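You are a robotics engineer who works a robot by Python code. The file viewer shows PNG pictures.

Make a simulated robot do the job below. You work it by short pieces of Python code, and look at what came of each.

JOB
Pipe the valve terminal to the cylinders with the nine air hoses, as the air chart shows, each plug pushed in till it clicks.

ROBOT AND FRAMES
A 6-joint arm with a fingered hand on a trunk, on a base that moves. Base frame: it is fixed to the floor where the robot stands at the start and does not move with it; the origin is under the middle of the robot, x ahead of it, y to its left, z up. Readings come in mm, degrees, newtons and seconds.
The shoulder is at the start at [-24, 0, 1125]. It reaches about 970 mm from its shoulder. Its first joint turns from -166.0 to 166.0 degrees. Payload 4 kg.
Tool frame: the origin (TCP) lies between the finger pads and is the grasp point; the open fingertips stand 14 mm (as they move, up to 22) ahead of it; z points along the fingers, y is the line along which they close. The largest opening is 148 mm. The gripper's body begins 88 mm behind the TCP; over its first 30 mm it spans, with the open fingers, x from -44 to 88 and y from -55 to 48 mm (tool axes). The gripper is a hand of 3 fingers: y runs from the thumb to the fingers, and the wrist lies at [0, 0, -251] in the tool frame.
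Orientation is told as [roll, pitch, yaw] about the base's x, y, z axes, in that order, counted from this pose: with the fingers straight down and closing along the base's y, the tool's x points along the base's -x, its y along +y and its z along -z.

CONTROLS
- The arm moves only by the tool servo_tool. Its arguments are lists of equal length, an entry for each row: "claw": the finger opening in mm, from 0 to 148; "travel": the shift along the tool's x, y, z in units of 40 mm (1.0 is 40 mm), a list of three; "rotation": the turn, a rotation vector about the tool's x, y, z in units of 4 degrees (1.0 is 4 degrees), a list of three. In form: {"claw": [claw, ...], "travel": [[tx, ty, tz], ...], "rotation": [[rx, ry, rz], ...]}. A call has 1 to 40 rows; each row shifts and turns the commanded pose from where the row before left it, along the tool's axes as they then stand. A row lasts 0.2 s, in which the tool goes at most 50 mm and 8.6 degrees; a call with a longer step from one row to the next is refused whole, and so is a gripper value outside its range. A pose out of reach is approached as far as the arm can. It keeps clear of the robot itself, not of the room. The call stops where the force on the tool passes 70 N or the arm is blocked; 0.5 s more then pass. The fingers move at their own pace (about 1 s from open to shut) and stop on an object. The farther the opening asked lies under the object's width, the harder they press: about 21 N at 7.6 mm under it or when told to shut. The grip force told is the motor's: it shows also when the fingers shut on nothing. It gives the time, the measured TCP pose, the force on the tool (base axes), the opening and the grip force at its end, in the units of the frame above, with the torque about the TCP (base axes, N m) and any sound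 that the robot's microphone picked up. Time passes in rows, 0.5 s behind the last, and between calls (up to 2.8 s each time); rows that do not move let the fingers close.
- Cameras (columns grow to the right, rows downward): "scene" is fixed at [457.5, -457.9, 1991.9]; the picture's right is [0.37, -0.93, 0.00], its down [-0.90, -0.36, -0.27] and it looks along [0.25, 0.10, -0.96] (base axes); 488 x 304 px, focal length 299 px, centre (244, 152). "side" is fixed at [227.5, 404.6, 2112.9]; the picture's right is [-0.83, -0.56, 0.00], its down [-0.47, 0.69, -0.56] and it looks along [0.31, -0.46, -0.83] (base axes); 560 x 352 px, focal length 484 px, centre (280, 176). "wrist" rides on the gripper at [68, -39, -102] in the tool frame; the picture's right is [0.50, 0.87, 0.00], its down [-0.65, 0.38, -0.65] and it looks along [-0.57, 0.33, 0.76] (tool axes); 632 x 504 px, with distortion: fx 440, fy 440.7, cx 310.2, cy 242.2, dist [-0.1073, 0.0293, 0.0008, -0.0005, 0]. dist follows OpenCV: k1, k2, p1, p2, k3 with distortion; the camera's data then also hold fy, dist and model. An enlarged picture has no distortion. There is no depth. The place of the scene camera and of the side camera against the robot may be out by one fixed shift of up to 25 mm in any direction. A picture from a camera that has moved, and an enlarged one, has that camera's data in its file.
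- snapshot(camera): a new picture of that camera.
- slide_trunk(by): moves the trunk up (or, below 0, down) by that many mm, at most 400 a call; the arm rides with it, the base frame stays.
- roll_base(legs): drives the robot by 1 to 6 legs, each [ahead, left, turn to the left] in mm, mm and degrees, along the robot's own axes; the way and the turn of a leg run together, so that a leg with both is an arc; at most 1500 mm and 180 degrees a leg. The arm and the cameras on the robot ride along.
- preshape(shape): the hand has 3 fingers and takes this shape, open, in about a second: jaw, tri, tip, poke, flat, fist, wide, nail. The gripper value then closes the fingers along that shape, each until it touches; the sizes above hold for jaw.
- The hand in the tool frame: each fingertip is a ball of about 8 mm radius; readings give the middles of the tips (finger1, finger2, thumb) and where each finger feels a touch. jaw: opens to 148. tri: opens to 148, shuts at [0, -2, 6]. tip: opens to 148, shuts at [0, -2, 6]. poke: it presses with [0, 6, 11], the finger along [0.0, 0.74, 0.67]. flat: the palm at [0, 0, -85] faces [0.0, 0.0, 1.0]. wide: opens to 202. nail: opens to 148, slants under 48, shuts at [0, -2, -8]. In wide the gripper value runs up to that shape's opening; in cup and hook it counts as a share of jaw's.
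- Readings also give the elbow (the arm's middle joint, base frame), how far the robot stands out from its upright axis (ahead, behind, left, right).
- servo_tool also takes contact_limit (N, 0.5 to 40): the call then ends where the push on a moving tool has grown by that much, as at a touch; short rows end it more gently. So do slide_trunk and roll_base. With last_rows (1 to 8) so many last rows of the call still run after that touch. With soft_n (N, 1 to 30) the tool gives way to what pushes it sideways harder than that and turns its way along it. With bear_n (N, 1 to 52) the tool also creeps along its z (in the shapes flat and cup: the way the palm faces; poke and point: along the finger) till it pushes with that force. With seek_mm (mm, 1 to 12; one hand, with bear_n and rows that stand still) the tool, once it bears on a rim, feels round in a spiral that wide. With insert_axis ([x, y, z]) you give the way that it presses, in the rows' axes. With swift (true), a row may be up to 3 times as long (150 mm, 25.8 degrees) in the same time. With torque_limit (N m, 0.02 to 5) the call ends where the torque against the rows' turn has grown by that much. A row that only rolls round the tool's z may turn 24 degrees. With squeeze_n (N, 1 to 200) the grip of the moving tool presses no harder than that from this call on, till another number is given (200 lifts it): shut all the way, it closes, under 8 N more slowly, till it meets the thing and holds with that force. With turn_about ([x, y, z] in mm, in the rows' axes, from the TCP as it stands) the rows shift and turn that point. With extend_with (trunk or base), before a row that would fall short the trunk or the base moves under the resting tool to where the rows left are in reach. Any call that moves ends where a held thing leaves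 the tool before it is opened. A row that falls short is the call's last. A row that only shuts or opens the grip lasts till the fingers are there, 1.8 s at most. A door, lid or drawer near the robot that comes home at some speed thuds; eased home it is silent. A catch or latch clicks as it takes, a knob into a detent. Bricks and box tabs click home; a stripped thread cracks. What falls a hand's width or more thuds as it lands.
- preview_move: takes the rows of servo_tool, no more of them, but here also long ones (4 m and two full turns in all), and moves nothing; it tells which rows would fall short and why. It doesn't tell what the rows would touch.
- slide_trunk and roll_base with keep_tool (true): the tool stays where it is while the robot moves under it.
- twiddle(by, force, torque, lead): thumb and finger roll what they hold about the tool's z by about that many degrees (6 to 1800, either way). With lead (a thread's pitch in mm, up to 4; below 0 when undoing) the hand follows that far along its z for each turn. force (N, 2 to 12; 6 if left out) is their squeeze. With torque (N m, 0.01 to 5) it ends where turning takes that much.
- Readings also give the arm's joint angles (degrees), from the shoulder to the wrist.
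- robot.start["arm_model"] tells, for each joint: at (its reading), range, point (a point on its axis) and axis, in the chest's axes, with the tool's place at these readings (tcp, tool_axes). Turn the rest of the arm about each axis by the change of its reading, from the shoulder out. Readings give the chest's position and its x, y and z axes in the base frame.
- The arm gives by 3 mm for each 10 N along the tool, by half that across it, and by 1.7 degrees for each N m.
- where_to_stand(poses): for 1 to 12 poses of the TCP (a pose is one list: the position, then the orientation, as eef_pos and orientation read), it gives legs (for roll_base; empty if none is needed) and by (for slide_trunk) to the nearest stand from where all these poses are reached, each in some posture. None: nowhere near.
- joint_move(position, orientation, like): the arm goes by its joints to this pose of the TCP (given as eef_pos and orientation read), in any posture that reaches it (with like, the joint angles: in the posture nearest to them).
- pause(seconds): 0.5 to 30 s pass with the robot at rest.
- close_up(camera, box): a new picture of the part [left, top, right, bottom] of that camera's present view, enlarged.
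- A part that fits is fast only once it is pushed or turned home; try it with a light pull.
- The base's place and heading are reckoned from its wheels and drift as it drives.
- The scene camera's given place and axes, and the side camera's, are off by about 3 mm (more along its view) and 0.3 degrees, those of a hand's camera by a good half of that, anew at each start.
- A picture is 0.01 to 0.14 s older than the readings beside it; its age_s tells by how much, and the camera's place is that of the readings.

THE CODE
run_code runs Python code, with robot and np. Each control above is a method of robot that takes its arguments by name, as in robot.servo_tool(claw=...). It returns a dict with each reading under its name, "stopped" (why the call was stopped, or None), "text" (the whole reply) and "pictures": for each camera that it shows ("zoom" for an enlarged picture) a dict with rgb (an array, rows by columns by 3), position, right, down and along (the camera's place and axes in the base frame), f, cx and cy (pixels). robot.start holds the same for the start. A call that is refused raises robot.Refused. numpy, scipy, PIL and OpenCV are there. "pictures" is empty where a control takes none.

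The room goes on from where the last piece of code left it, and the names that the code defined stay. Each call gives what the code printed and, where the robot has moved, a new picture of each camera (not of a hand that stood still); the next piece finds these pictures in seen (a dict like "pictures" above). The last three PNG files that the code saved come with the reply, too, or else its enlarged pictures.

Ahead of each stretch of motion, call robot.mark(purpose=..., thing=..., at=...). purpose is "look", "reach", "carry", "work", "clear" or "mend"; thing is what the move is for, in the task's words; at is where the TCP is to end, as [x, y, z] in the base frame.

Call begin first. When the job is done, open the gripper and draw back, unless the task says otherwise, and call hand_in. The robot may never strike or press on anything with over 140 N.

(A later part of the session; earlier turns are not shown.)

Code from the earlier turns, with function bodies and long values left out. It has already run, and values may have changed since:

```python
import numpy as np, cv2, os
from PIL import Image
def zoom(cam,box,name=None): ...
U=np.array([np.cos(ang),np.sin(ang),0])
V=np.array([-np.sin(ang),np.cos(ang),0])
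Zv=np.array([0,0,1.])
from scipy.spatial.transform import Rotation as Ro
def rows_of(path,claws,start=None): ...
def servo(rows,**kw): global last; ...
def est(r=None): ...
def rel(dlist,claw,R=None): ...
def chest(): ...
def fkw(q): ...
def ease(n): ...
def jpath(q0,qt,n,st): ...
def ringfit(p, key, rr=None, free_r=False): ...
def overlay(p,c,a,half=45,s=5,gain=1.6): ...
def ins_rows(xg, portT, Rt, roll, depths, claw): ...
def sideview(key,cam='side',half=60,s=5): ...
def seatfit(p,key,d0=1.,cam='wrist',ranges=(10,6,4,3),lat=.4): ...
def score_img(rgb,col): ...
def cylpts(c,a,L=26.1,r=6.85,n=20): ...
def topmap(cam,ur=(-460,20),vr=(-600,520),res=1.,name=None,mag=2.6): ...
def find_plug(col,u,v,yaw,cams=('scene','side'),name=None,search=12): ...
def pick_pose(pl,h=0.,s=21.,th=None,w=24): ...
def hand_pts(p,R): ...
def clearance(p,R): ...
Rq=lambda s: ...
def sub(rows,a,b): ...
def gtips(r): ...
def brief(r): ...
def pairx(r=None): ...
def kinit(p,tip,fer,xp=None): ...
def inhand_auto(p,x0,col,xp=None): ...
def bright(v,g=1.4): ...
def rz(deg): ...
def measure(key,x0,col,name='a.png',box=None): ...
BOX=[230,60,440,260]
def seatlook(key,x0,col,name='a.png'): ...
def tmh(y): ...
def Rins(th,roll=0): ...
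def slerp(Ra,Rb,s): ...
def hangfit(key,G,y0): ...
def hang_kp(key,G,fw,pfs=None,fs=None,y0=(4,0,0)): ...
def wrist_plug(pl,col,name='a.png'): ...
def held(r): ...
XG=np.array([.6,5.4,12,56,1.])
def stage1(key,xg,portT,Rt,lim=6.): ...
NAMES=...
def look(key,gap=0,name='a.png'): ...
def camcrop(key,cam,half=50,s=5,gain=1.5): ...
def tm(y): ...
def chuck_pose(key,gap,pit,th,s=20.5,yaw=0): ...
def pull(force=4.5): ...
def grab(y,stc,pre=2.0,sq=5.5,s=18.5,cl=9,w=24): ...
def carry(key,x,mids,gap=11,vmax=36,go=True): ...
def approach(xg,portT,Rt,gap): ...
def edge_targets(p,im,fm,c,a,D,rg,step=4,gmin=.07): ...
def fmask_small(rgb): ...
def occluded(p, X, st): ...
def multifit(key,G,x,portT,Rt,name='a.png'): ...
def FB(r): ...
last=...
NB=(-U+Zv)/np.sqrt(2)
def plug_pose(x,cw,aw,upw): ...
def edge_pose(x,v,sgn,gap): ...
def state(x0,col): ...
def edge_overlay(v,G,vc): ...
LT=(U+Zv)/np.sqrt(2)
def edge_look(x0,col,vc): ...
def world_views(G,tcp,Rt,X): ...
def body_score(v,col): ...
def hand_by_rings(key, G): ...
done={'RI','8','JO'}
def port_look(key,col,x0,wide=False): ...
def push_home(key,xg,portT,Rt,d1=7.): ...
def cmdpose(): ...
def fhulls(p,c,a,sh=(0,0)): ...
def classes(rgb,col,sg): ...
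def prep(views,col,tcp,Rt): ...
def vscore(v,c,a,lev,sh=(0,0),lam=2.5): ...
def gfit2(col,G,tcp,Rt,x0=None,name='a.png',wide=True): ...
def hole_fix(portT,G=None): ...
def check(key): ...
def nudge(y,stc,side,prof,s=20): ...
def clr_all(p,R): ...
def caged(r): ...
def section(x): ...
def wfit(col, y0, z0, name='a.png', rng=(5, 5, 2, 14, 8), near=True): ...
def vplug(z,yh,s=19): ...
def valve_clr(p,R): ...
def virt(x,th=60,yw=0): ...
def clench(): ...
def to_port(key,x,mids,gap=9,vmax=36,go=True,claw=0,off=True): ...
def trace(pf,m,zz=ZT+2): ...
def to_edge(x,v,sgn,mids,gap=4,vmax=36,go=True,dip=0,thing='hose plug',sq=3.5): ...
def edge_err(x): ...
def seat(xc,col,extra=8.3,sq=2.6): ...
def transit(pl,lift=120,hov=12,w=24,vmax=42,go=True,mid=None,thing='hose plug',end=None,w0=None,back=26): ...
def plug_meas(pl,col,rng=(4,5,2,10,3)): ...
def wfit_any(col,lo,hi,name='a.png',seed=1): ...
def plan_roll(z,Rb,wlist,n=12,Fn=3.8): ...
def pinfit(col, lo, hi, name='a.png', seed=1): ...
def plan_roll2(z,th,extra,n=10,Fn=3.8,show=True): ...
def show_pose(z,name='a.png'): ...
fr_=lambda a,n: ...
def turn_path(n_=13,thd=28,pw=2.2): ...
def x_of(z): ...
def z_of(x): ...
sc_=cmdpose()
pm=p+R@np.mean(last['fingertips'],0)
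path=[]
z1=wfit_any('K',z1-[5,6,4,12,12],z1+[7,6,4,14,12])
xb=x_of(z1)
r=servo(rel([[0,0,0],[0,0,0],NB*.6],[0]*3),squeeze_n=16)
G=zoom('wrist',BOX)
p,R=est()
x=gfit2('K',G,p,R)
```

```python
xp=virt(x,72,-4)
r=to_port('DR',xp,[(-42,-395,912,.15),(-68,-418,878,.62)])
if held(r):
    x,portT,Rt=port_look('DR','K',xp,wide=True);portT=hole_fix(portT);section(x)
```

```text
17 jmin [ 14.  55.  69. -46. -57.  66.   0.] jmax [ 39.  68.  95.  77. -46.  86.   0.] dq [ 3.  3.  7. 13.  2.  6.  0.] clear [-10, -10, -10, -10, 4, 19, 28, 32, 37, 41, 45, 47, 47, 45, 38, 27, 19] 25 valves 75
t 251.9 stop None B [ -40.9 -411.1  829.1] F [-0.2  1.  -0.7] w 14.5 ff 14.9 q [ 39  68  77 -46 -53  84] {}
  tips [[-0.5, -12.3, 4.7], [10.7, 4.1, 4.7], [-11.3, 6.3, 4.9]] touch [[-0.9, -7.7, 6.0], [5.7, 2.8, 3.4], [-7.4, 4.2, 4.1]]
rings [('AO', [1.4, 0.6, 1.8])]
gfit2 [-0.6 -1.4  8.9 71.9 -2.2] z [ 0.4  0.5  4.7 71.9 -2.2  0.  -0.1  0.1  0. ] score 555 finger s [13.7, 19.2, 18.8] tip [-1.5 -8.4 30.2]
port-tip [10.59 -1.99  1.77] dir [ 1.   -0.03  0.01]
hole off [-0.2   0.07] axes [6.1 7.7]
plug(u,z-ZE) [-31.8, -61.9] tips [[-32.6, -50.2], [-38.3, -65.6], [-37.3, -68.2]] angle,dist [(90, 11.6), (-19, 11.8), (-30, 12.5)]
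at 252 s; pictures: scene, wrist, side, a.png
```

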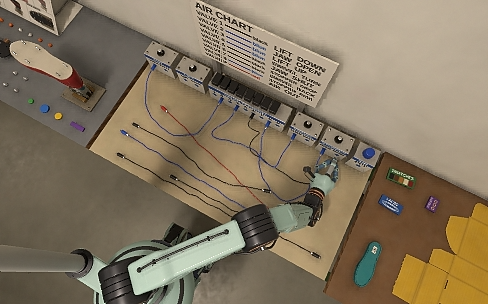

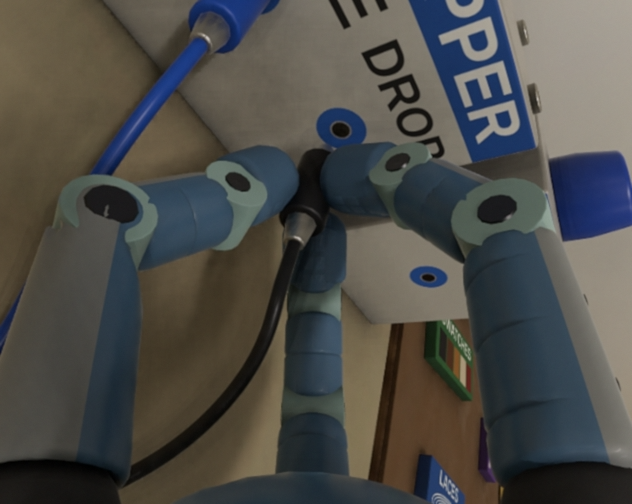

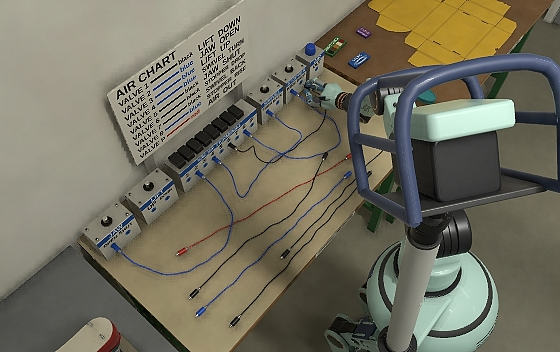

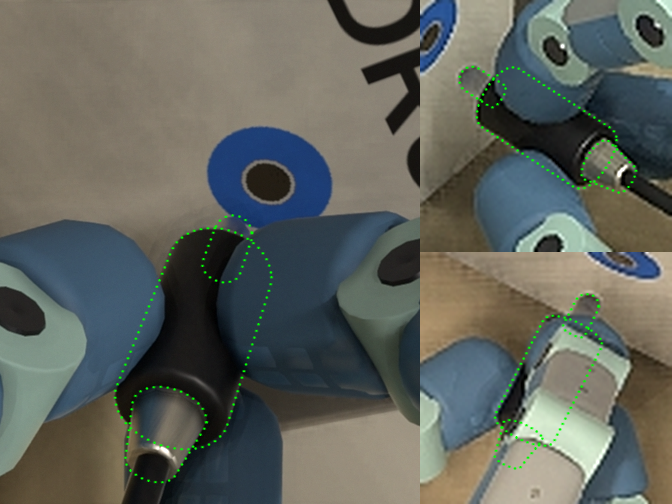

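```python
r=push_home('DR',x,portT,Rt)
if 'heard' in r: check('DR')
G=look('DR')
topmap('scene',name='b.png');topmap('side',name='c.png')
```

```text
t 253.5 stop None B [ -26.5 -415.7  831.8] F [-8.4  3.1  2.7] w 14.5 ff 20.4 q [ 39  70  72 -49 -51  87] {}
  tips [[-0.5, -12.3, 4.7], [9.6, 5.0, 3.8], [-11.3, 6.3, 4.9]] touch [[-0.3, -7.2, 6.7], [5.3, 3.3, 3.1], [-6.8, 3.9, 4.2]]
t 254.5 stop None B [ -20.1 -414.2  832.9] F [-12.    2.2  -1.1] w 14.5 ff 21.1 q [ 38  70  71 -50 -50  88] {'heard': 'snap'}
  tips [[-0.6, -11.6, 4.7], [9.6, 5.0, 3.8], [-11.3, 6.3, 4.9]] touch [[-1.0, -6.9, 5.4], [5.0, 3.1, 3.1], [-8.3, 4.1, 3.9]]
t 255.6 stop None B [ -21.9 -414.   832.8] F [ 1.6  1.4 -2.8] w 14.4 ff 20.6 q [ 39  70  72 -49 -50  88] {}
  tips [[-0.8, -10.8, 5.2], [9.6, 5.0, 3.8], [-11.3, 6.3, 4.9]] touch [[-0.1, -6.5, 6.0], [5.1, 2.6, 2.8], [-7.4, 5.0, 4.7]]
pull 1.6 False
at 256 s; pictures: scene, wrist, side, a.png, b.png, c.png
```

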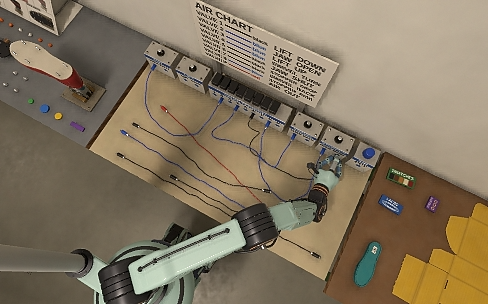

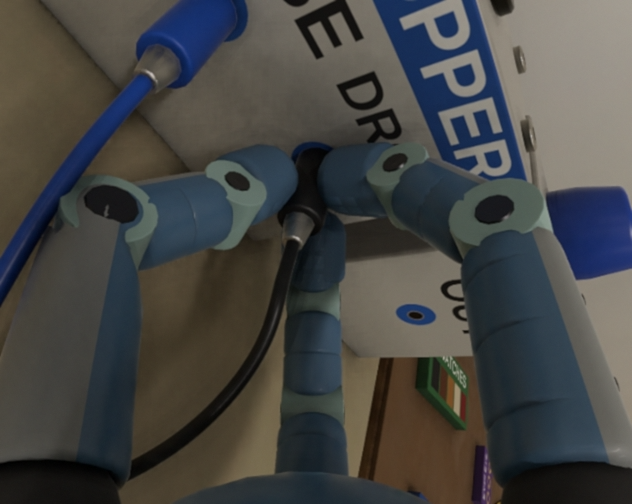

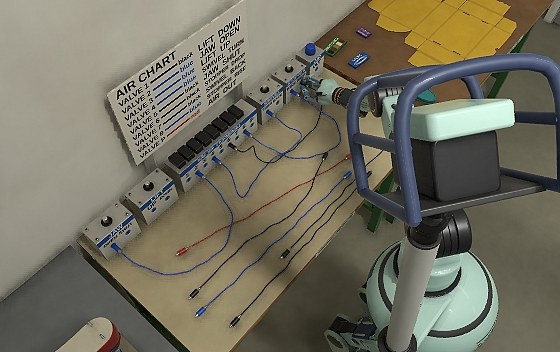

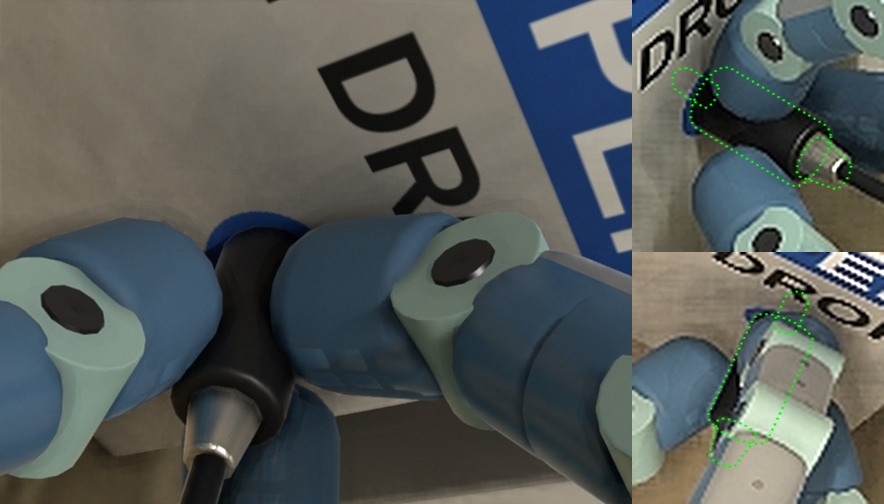

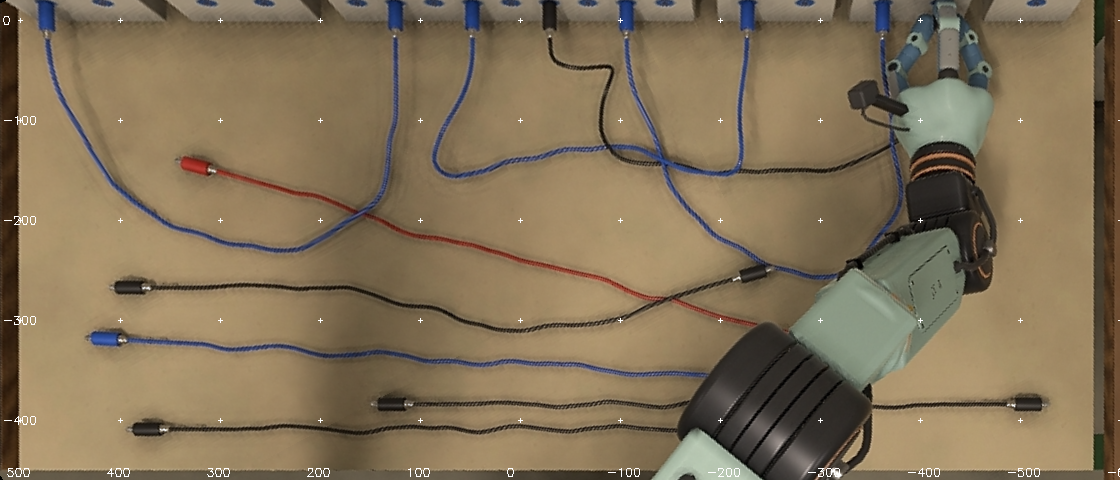

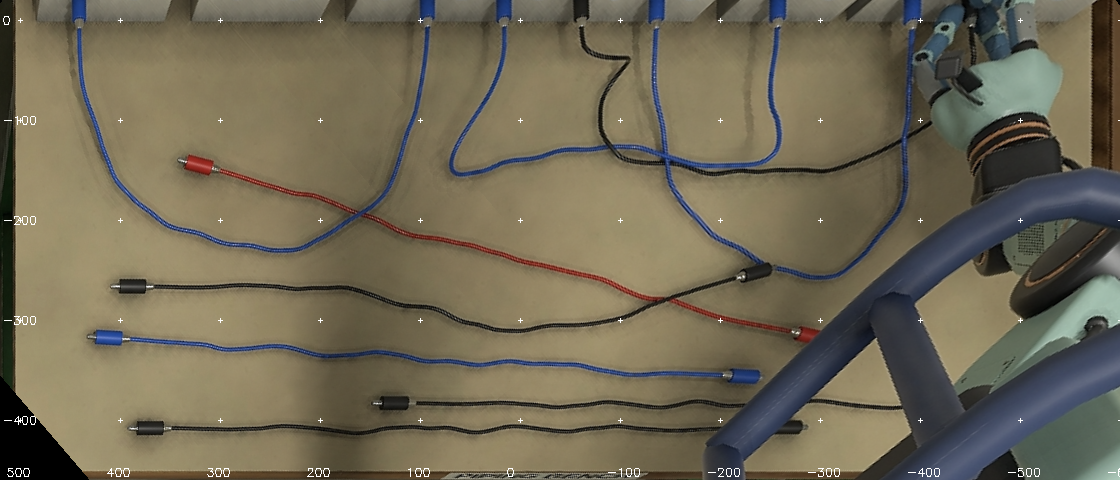

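```python
r=servo(rel([-U*1.2,-U*1.2,[0,0,0],[0,0,0]],0))
if FB(r)[0]>3: done.add('DR')
pl=find_plug('K',-252,-232,-75,name='a.png',search=8)
def foot(im,pl,ur,vr,res,w=24,s=20):
    a=np.array([np.cos(np.radians(pl[2])),np.sin(np.radians(pl[2]))]);n=np.array([-a[1],a[0]]);q=pl[:2]-a*(s-13);l=(w/2+8)*.866
    px=lambda P:(int((vr[1]-P[1])/res),int((ur[1]-P[0])/res))
    for sd in (1,-1):
        for lat,bk,rr in [(l,0,7),(l+8,10,7),(l+15.6,20,7),(l+22,36,3)]: cv2.circle(im,px(q+n*sd*lat-a*bk),int(rr/res),(0,255,0),1)
    return im
def footmap(pl,cam='scene',name='b.png',w=24,s=20):
    ur=(pl[0]-80,pl[0]+80);vr=(pl[1]-110,pl[1]+110);im=topmap(cam,ur=ur,vr=vr,res=.3,mag=6);Image.fromarray(foot(im,pl,ur,vr,.3,w,s)).save(name)
footmap(pl)
```

```text
t 256.5 stop None B [ -21.7 -413.5  833.7] F [ 6.9  0.3 -2. ] w 13.6 ff 20.1 q [ 39  70  72 -49 -51  87] {}
  tips [[-0.1, -13.0, 5.6], [10.5, 4.2, 3.8], [-11.3, 6.3, 4.9]] touch [[-0.3, -7.6, 6.2], [5.1, 2.4, 2.9], [-6.9, 4.2, 4.4]]
scene [-252.6 -232.9  -73.9] fill 0.59 edge [-253.8 -232.5  -73.6] [0.57, 0.33, 0.08] [8, 22, 2]
side [-252.9 -235.   -75.7] fill 0.59 edge [-253.8 -231.9  -74.6] [0.07, 0.06, 0.61] [4, 24, 2]
at 257 s; pictures: scene, wrist, side, a.png, b.png
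```

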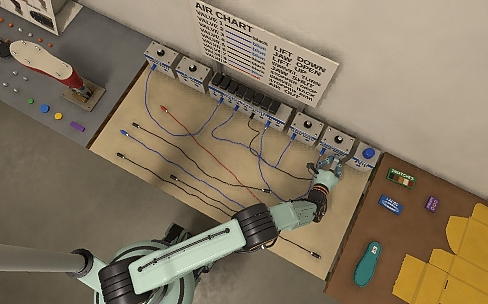

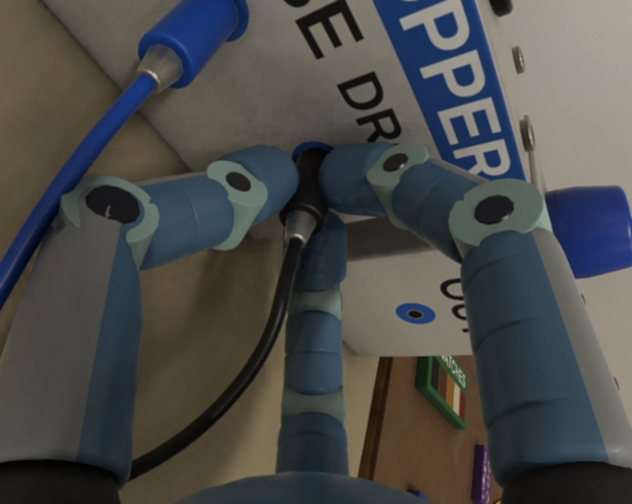

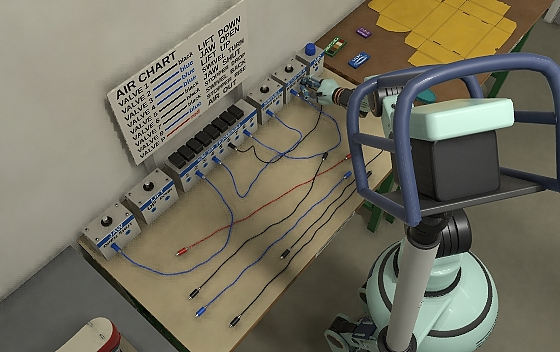

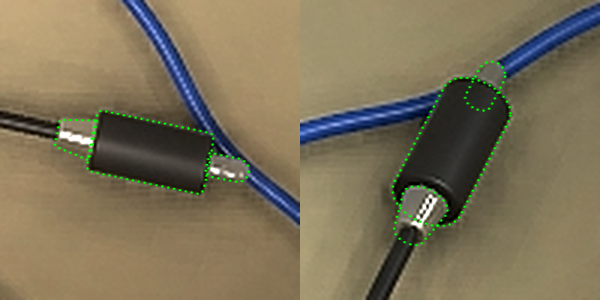

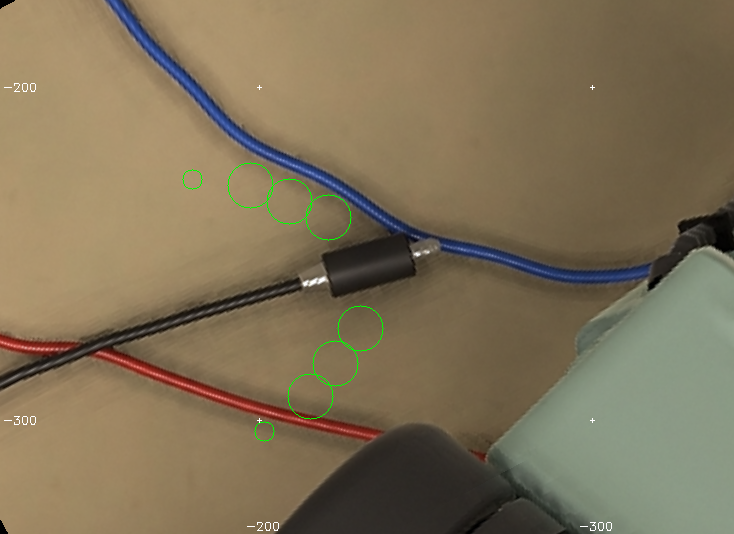

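```python
robot.mark(purpose='clear',thing='hose plug in STOPPER DROP',at=(est()[0]-U*26).tolist())
r=transit(pl,hov=13,w=22,thing='second black hose, right plug')
y,stc=plug_meas(pl,'K')
```

```text
14 jmin [  0.  40.  72. -49. -55.  52.   0.] jmax [ 40.  70. 123.  75. -48.  88.   0.] dq [ 5.  8. 11. 15.  3.  6.  0.] clear 45 77
t 259.7 stop None B [-258.2 -225.9  813.3] F [-0.  -0.6 -0.4] w 21.5 ff 0.1 q [  1  50 120  74 -55  56] {}
  tips [[-0.3, -18.2, 6.3], [16.2, 8.1, 5.3], [-16.8, 9.0, 6.1]] touch []
[-258.1 -225.3  813.6] [-256.  -224.7  813. ]
wfit [-253.6 -232.7  787.4  -73.7    0.3] 361
at 260 s; pictures: scene, wrist, side, a.png
```

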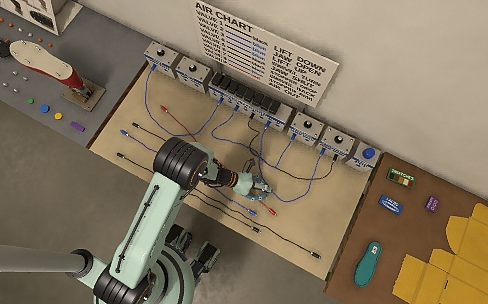

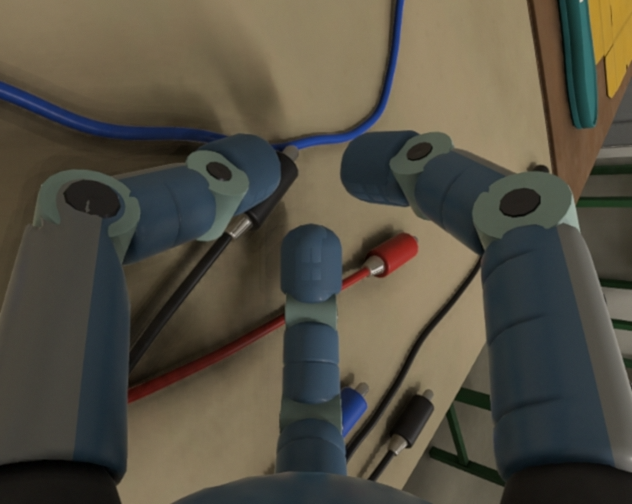

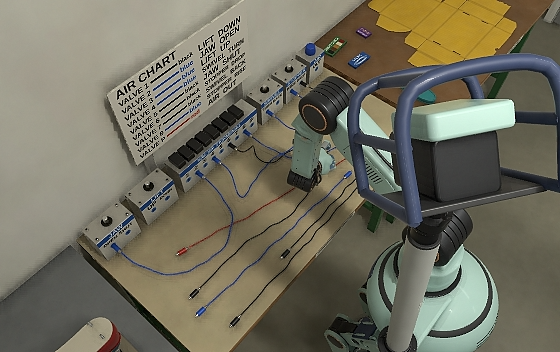

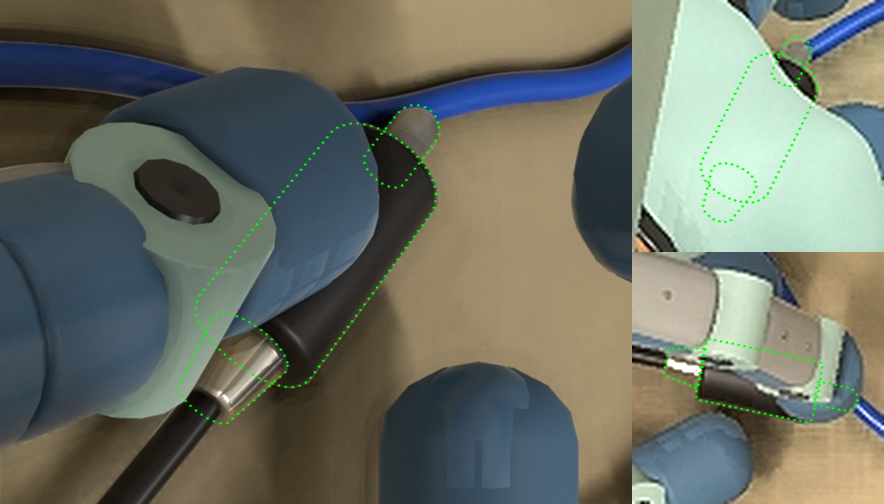

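```python
y[3]=0.
robot.mark(purpose='reach',thing='second black hose, right plug',at=pick_pose(y,0,s=19.5)[0].tolist())
r=grab(y,stc,pre=3,sq=4,s=19.5,w=22);print(held(r))
xa,v=state(XG,'K');Image.fromarray(v).save('a.png');section(xa)
```

```text
t 260.8 stop None B [-257.  -225.5  800.2] F [0.9 0.3 2.1] w 21.6 ff 0.0 q [  1  52 118  74 -55  57] {}
  tips [[-0.3, -18.2, 6.3], [16.2, 8.1, 5.3], [-16.8, 9.0, 6.1]] touch [None, None, [-15.0, 14.6, 14.9]]
t 261.9 stop None B [-256.3 -225.3  797.4] F [0.6 0.4 1.5] w 18.0 ff 3.1 q [  1  52 118  74 -55  58] {}
  tips [[0.2, -10.7, 3.6], [12.8, 7.0, 5.0], [-13.2, 7.5, 5.2]] touch [None, [6.1, 7.2, 6.2], [-8.9, 9.9, 7.7]]
True
inhand [-0.01  3.54 11.87 57.88 -0.77] sd [0.28 0.21 0.46 0.56 0.41] [0.34, 0.43, 0.09] [14, 31, 21] tip [-0.31 -8.33 30.79]
  pair up 0.4 s 20.7; third up 16.5 s 12.4
plug(u,z-ZE) [-253.1, -102.3] tips [[-252.9, -85.8], [-267.6, -101.3], [-242.6, -101.8]] angle,dist [(90, 16.5), (4, 12.8), (0, 13.3)]
at 262 s; pictures: scene, wrist, side, a.png
```

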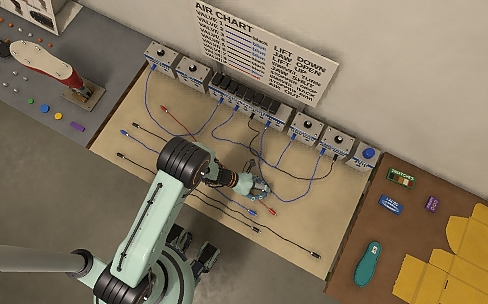

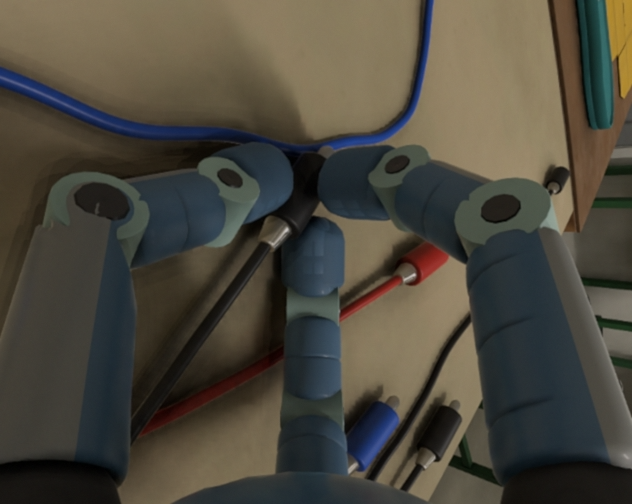

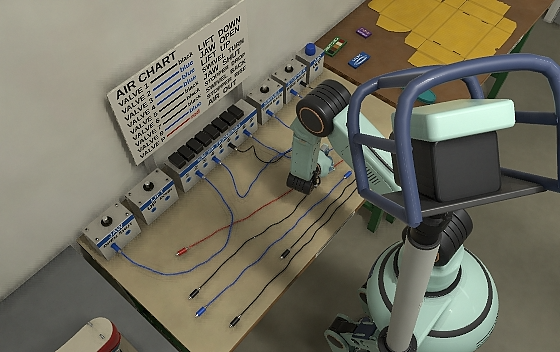

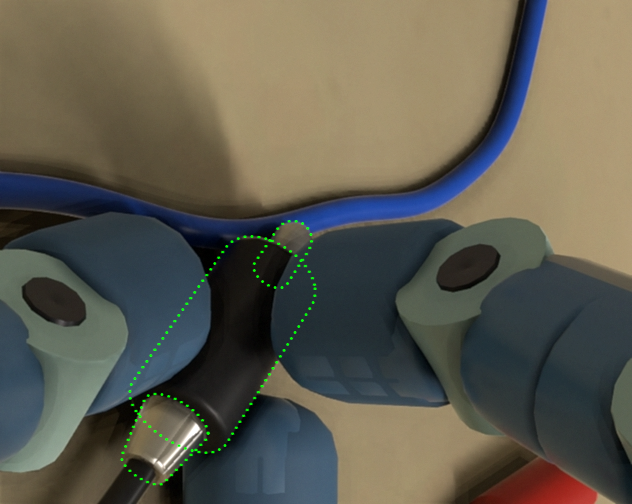

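```python
xv=virt(xa,58,0)
r=to_edge(xv,-260,-1,[(-215,-245,890,.25),(-120,-262,935,.6),(-55,-258,934,.85)],gap=4,thing='black hose plug',sq=4)
if held(r):
    xc=edge_look(xa,'K',-260);section(xc);print(np.round(edge_err(xc),1))
```

```text
12 jmin [  1.  39.  76.  74. -57.  55.   0.] jmax [  4.  58. 120.  84. -53.  68.   0.] dq [1. 5. 8. 2. 2. 4. 0.] clear [104, 74, 43, 14, -8, -10] valves 21
t 264.7 stop None B [ -13.2 -250.1  903.7] F [ 0.2  0.1 -0.4] w 15.2 ff 3.2 q [  1  58  76  84 -58  68] {}
  tips [[-0.9, -10.2, 4.2], [13.0, 7.6, 5.8], [-13.2, 7.5, 5.2]] touch [None, [7.2, 9.0, 6.4], [-6.5, 8.2, 5.8]]
[ -13.1 -250.3  904. ] [ -14.2 -251.8  904.6]
inhand [ 0.59  4.35 13.63 55.41 -2.16] sd [0.26 0.19 0.46 0.59 0.43] [0.59, 0.37, 0.1] [16, 27, 23] tip [-0.25 -8.33 32.  ]
  pair up 2.0 s 21.5; third up 17.3 s 12.5
gap 1.3 lat -0.2 dir [-0.01 -1.    0.07]
plug(u,z-ZE) [-5.9, 5.6] tips [[-17.1, 18.9], [-15.6, -2.3], [2.7, 16.6]] angle,dist [(84, 17.4), (10, 12.3), (7, 14.3)]
[ 0.8 -0.5  1.9]
at 265 s; pictures: scene, wrist, side, a.png
```

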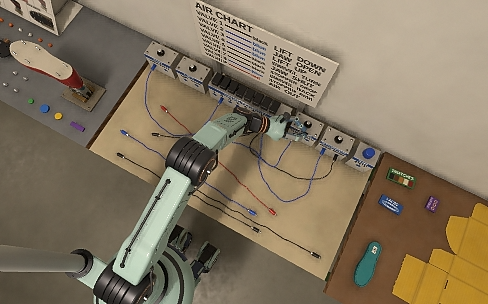

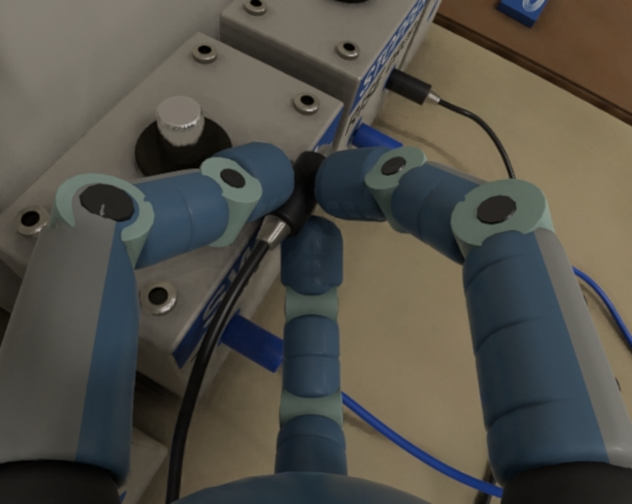

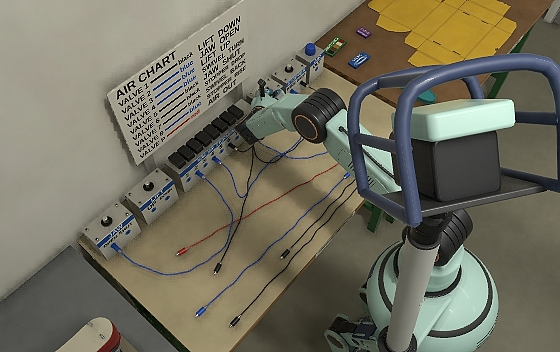

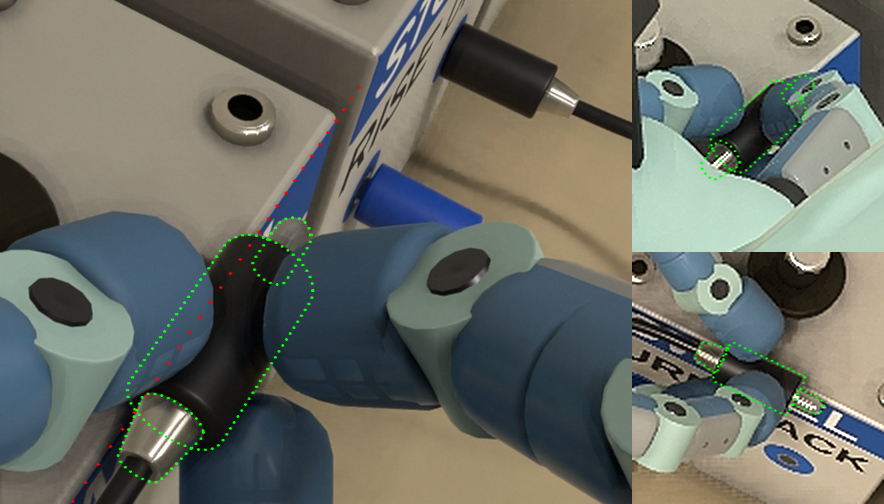

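```python
def seat2(xc,col,sgn,slack=8,extra=7.,wo=16.3):
    g,l,u=edge_err(xc);d=u+extra-.5;S=-V*sgn*slack
    robot.mark(purpose='work',thing='hose plug (seat it in the fingers)',at=(est()[0]-NB*(g+d)+S).tolist())
    n0=max(1,int(np.ceil(max(g,slack*.6)/4.5)));first=[(-NB*(g+.3)-LT*l+S)/n0]*n0
    r=servo(rel(first+[-NB*d*.25,-NB*d*.4,-NB*d*.3,-NB*d*.05,[0,0,0]],[9]*n0+[wo,wo,wo,9,9]),squeeze_n=2.5)
    z0=z_of(np.array([.3,-2,9.5,57,0]));z1=wfit_any(col,z0-[5,6,5,13,12],z0+[5,6,5,13,12]);xb=x_of(z1);print(xb.round(1));section(xb);return xb
xb=seat2(xc,'K',-1)
```

```text
t 266.6 stop None B [  -7.4 -245.5  898. ] F [ 0.  -0.4  0.6] w 16.2 ff 2.3 q [  1  60  74  85 -58  67] {}
  tips [[-1.0, -13.7, 5.7], [12.5, 6.6, 4.9], [-13.2, 7.5, 5.2]] touch [[-1.4, -7.8, 7.4], [5.2, 4.2, 2.8], [-6.6, 4.3, 4.0]]
wfit [  -3.6 -255.1  896.5  -84.2    3.6] 706 touch s [np.float64(13.0), np.float64(23.7), np.float64(21.4)] dir [ 0.1  -0.99  0.06] in hand [-0.8 -2.4 10.7] [-0.12 -0.5   0.86]
[-0.8 -2.4 10.7 60.  -6.6]
plug(u,z-ZE) [-3.6, 6.2] tips [[-12.1, 14.9], [-9.7, -6.5], [9.1, 11.1]] angle,dist [(86, 12.2), (-18, 13.1), (-27, 14.7)]
at 267 s; pictures: scene, wrist, side, a.png
```

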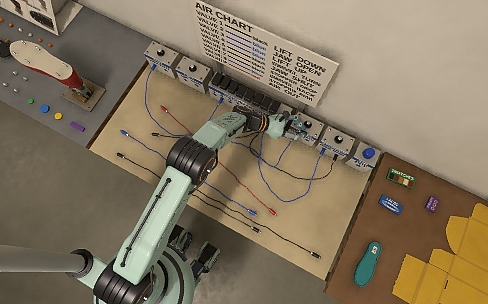

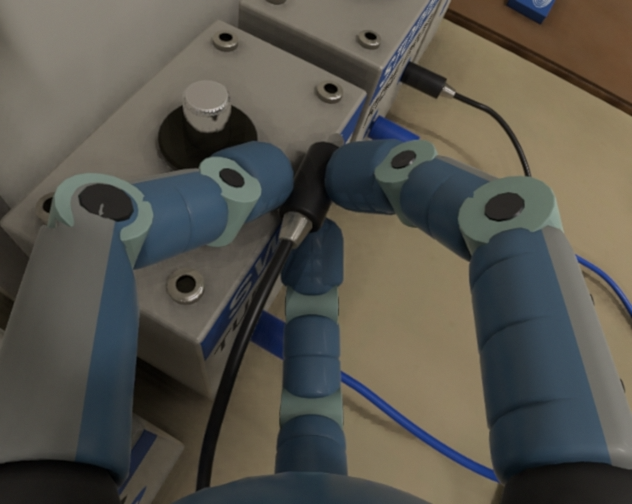

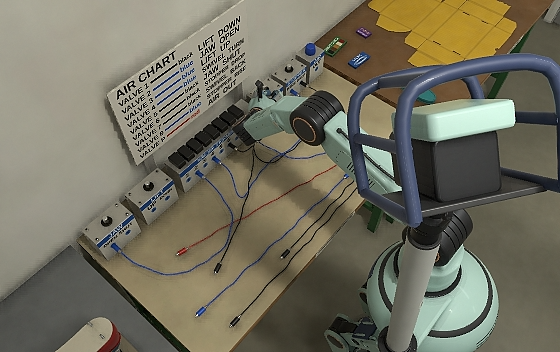

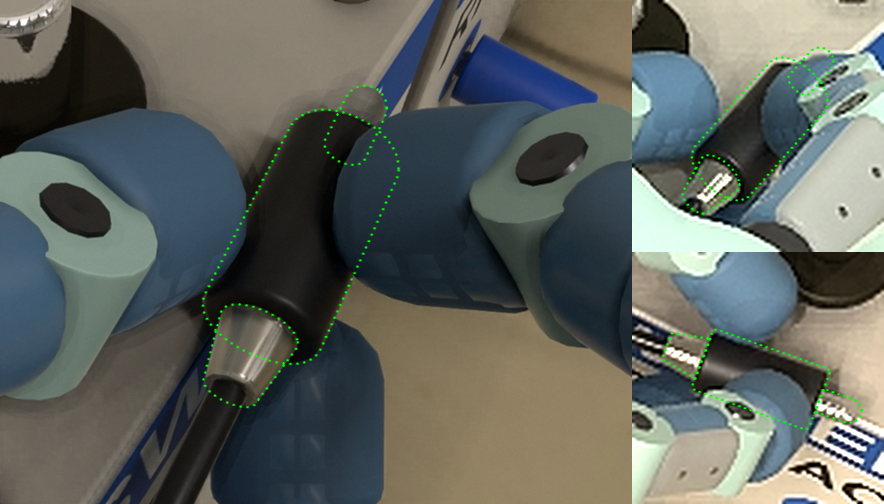

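```python
def go_port(key,xb,col,mids):
    r=servo(rel([[0,0,0],[0,0,0],NB*.6],[0]*3),squeeze_n=16)
    assert held(r) and sum(t is not None for t in r['touch'])==3
    xp=virt(xb,72,float(np.clip(xb[4]*.5,-3,4)));xp[1]+=.8
    r=to_port(key,xp,mids)
    if not held(r): return None
    x,portT,Rt=port_look(key,col,xp,wide=True);portT=hole_fix(portT);section(x);return x,portT,Rt
x,portT,Rt=go_port('SB',xb,'K',[(-42,-255,912,.15),(-68,-284,878,.62)])
```

```text
t 267.9 stop None B [  -7.7 -245.5  898. ] F [-0.6 -0.2  2. ] w 15.2 ff 14.7 q [  1  60  74  85 -58  67] {}
  tips [[-0.6, -13.6, 4.9], [10.8, 5.0, 4.9], [-11.1, 6.6, 5.2]] touch [[-1.9, -9.1, 8.6], [7.2, 2.8, 2.8], [-6.6, 3.7, 4.2]]
17 jmin [  1.  52.  73. -30. -67.  67.   0.] jmax [ 28.  61. 107.  85. -57.  82.   0.] dq [ 3.  3.  8. 11.  3.  4.  0.] clear [-10, -10, -10, -10, 3, 19, 28, 32, 37, 41, 45, 47, 48, 45, 40, 29, 21] 28 valves 11
t 271.8 stop None B [ -41.3 -282.1  834.3] F [-0.2 -0.5  0.3] w 14.9 ff 14.5 q [ 28  61  96 -30 -59  71] {}
  tips [[0.5, -12.1, 3.9], [10.2, 5.9, 4.2], [-11.1, 6.6, 5.2]] touch [[-0.0, -6.4, 5.4], [4.9, 3.6, 4.0], [-6.3, 3.6, 4.2]]
rings [('SB', [0.3, 0.6, 1.2])]
gfit2 [-0.7 -1.5 10.  72.2 -3. ] z [ 0.1  0.2  5.8 72.2 -3.   0.1  0.  -0.  -0. ] score 521 finger s [15.6, 21.4, 19.5] tip [-1.9 -8.3 31.3]
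port-tip [ 9.92 -0.91 -1.67] dir [ 1.   -0.   -0.01]
hole off [-0.11  0.14] axes [6.  7.6]
plug(u,z-ZE) [-31.5, -57.9] tips [[-34.1, -46.0], [-39.9, -63.0], [-38.1, -64.3]] angle,dist [(86, 12.0), (-26, 11.8), (-31, 12.4)]
at 272 s; pictures: scene, wrist, side, a.png
```

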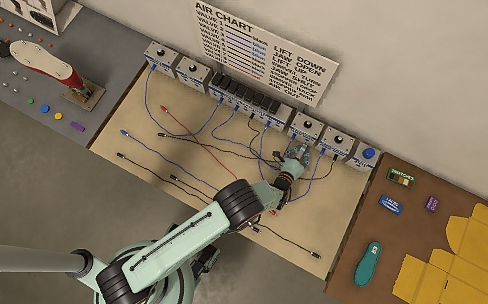

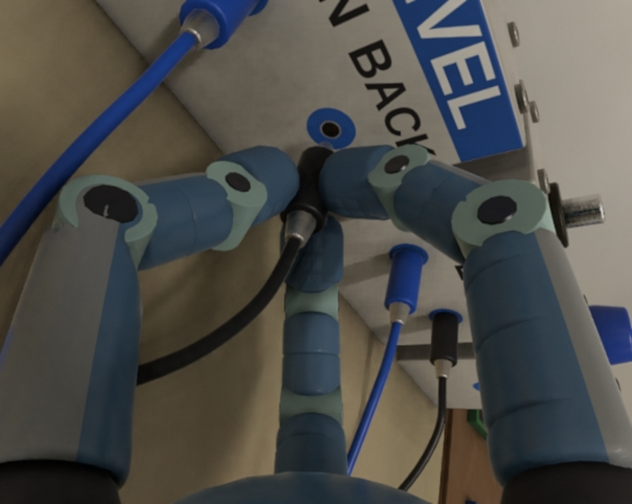

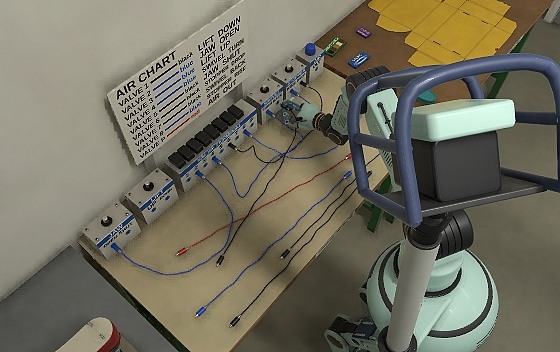

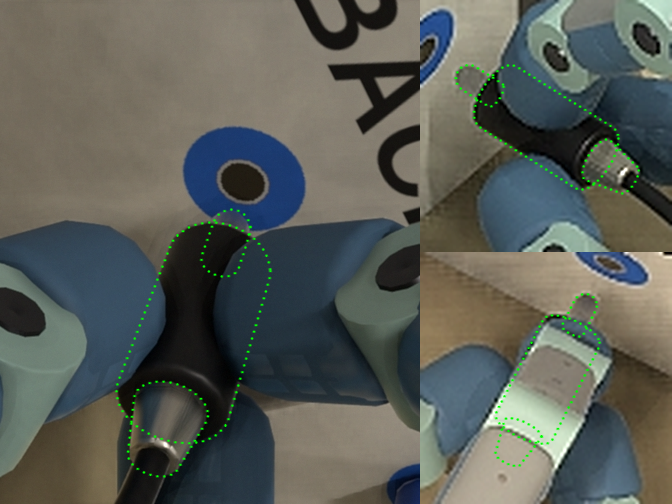

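```python
def check(key):
    robot.mark(purpose='work',thing='hose plug in '+NAMES[key]+' (light pull check)',at=(est()[0]-U*2).tolist())
    F=pull(3.5)
    if F<2.8: F=FB(servo(rel([-U*1.5,[0,0,0],[0,0,0]],0)))[0]
    if F>2.8 and held(last): done.add(key)
    print('pull',round(F,1),key in done);return F
def finish(key,x,portT,Rt):
    r=push_home(key,x,portT+Rt.T@(Zv*.7+V*.4),Rt)
    if 'heard' in r: check(key)
    look(key);topmap('scene',name='b.png');topmap('side',name='c.png')
finish('SB',x,portT,Rt)
```

```text
t 273.4 stop None B [ -28.8 -283.2  833.1] F [-6.   0.6  0.5] w 14.6 ff 21.3 q [ 28  62  93 -30 -57  72] {}
  tips [[0.5, -12.1, 3.9], [10.2, 5.9, 4.2], [-11.1, 6.6, 5.2]] touch [[0.4, -6.8, 5.9], [6.2, 3.7, 4.1], [-6.4, 4.5, 4.3]]
t 274.3 stop None B [ -21.5 -283.2  832.5] F [-11.4   1.9   2. ] w 14.6 ff 21.4 q [ 28  62  91 -30 -56  73] {'heard': 'snap'}
  tips [[0.5, -12.1, 3.9], [10.2, 5.9, 4.2], [-11.1, 6.6, 5.2]] touch [[-1.0, -7.2, 6.4], [5.2, 3.7, 3.3], [-6.8, 3.4, 4.6]]
t 275.5 stop None B [ -23.  -283.7  832.8] F [ 5.7 -0.1 -0.7] w 13.8 ff 21.0 q [ 28  62  92 -30 -57  72] {}
  tips [[0.5, -12.1, 3.9], [10.2, 5.9, 4.2], [-11.1, 6.6, 5.2]] touch [[-0.2, -7.1, 6.3], [5.8, 3.5, 3.6], [-7.1, 4.2, 4.4]]
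pull 5.7 True
at 276 s; pictures: scene, wrist, side, a.png, b.png, c.png
```

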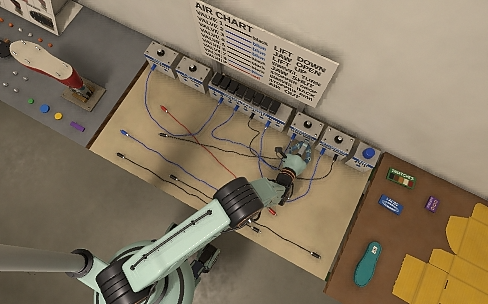

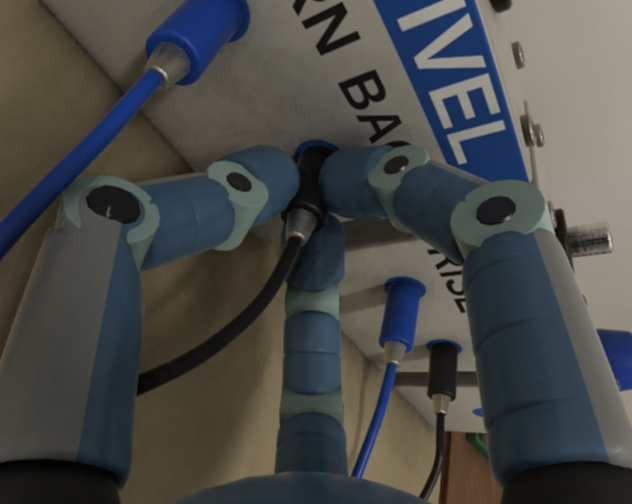

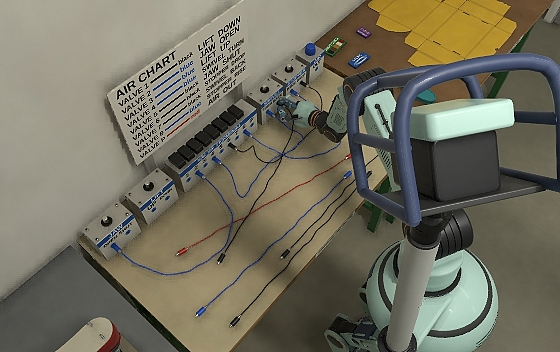

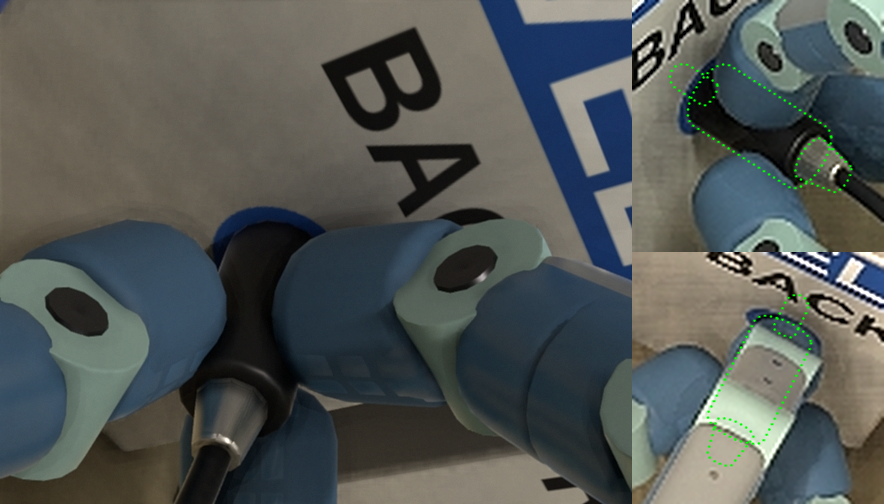

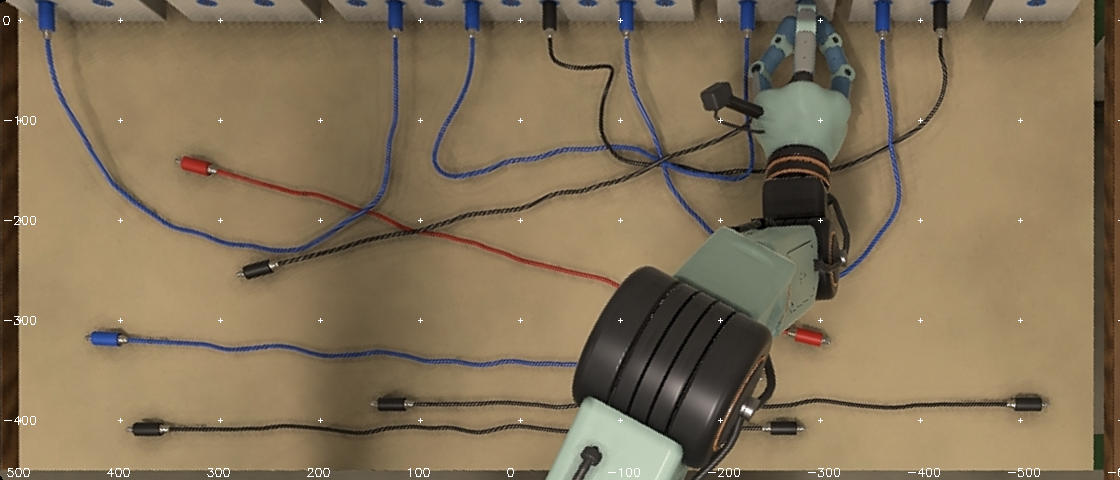

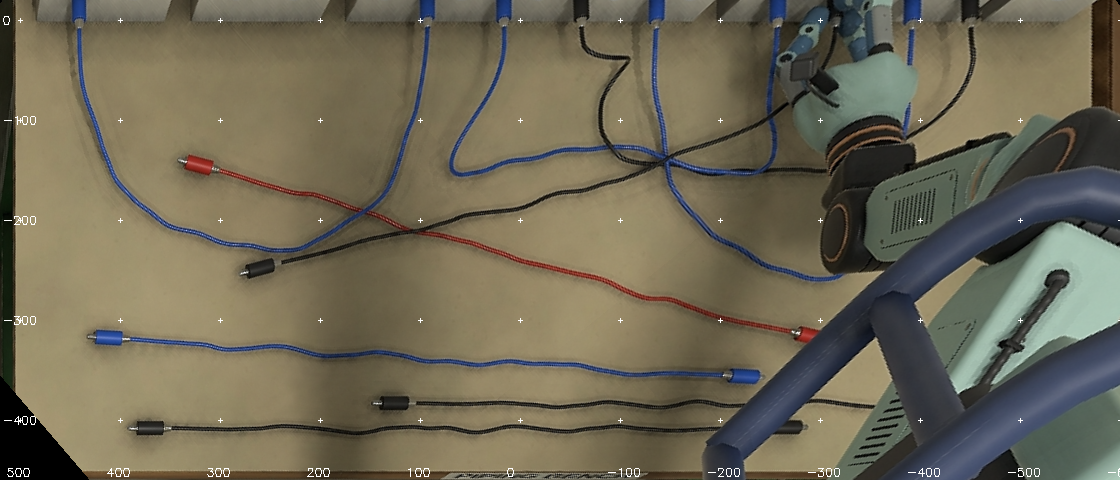

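```python
pl=find_plug('K',-249,261,104,name='a.png',search=8);footmap(pl)
```

```text
scene [-248.5  261.   106.1] fill 0.23 edge [-249.5  260.1  104.8] [0.48, 0.09, 0.15] [3, 20, 3]
side [-249.6  261.8  105.2] fill 0.74 edge [-249.7  261.7  105. ] [0.12, 0.04, 0.12] [5, 30, 5]
at 276 s; pictures: a.png, b.png
```

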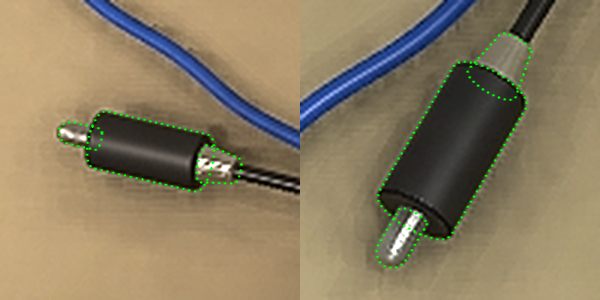

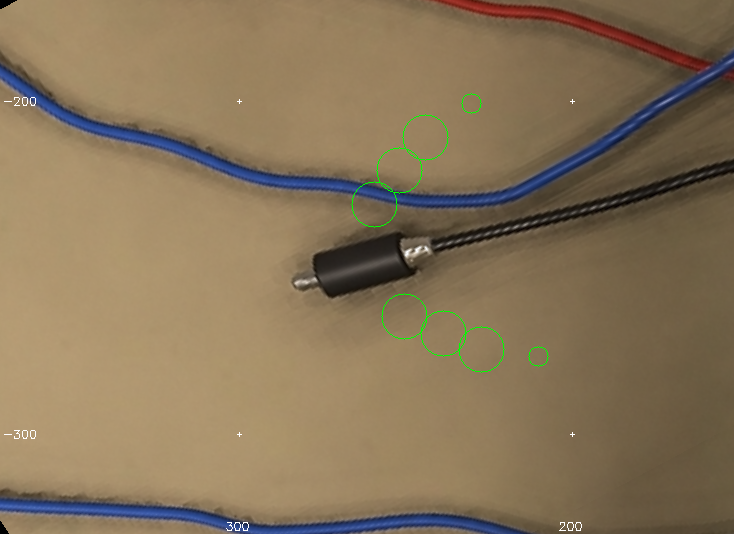

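```python
robot.mark(purpose='clear',thing='hose plug in SWIVEL BACK',at=(est()[0]-U*26).tolist())
r=transit(pl,w=22,end=pick_pose(pl,14,s=20,th=44,w=22),thing='second black hose, left plug')
y,stc=plug_meas(pl,'K')
```

```text
20 jmin [ -12.   40.   92. -117.  -61.   71.    0.] jmax [ 32.  62. 110. -30. -49.  93.   0.] dq [ 5.  5.  5. 10.  3.  4.  0.] clear 44 66
t 279.9 stop None B [-247.9  255.9  809.4] F [-0.3  0.2  1.5] w 21.6 ff 0.1 q [ -12   51   97 -117  -49   93] {}
  tips [[-0.4, -19.9, 5.7], [17.3, 10.0, 5.8], [-16.3, 9.8, 5.2]] touch []
[-247.8  256.4  809. ] [-248.2  256.1  813.3]
wfit [-249.   260.1  787.3  105.2    0.7] 758
at 280 s; pictures: scene, wrist, side, a.png
```

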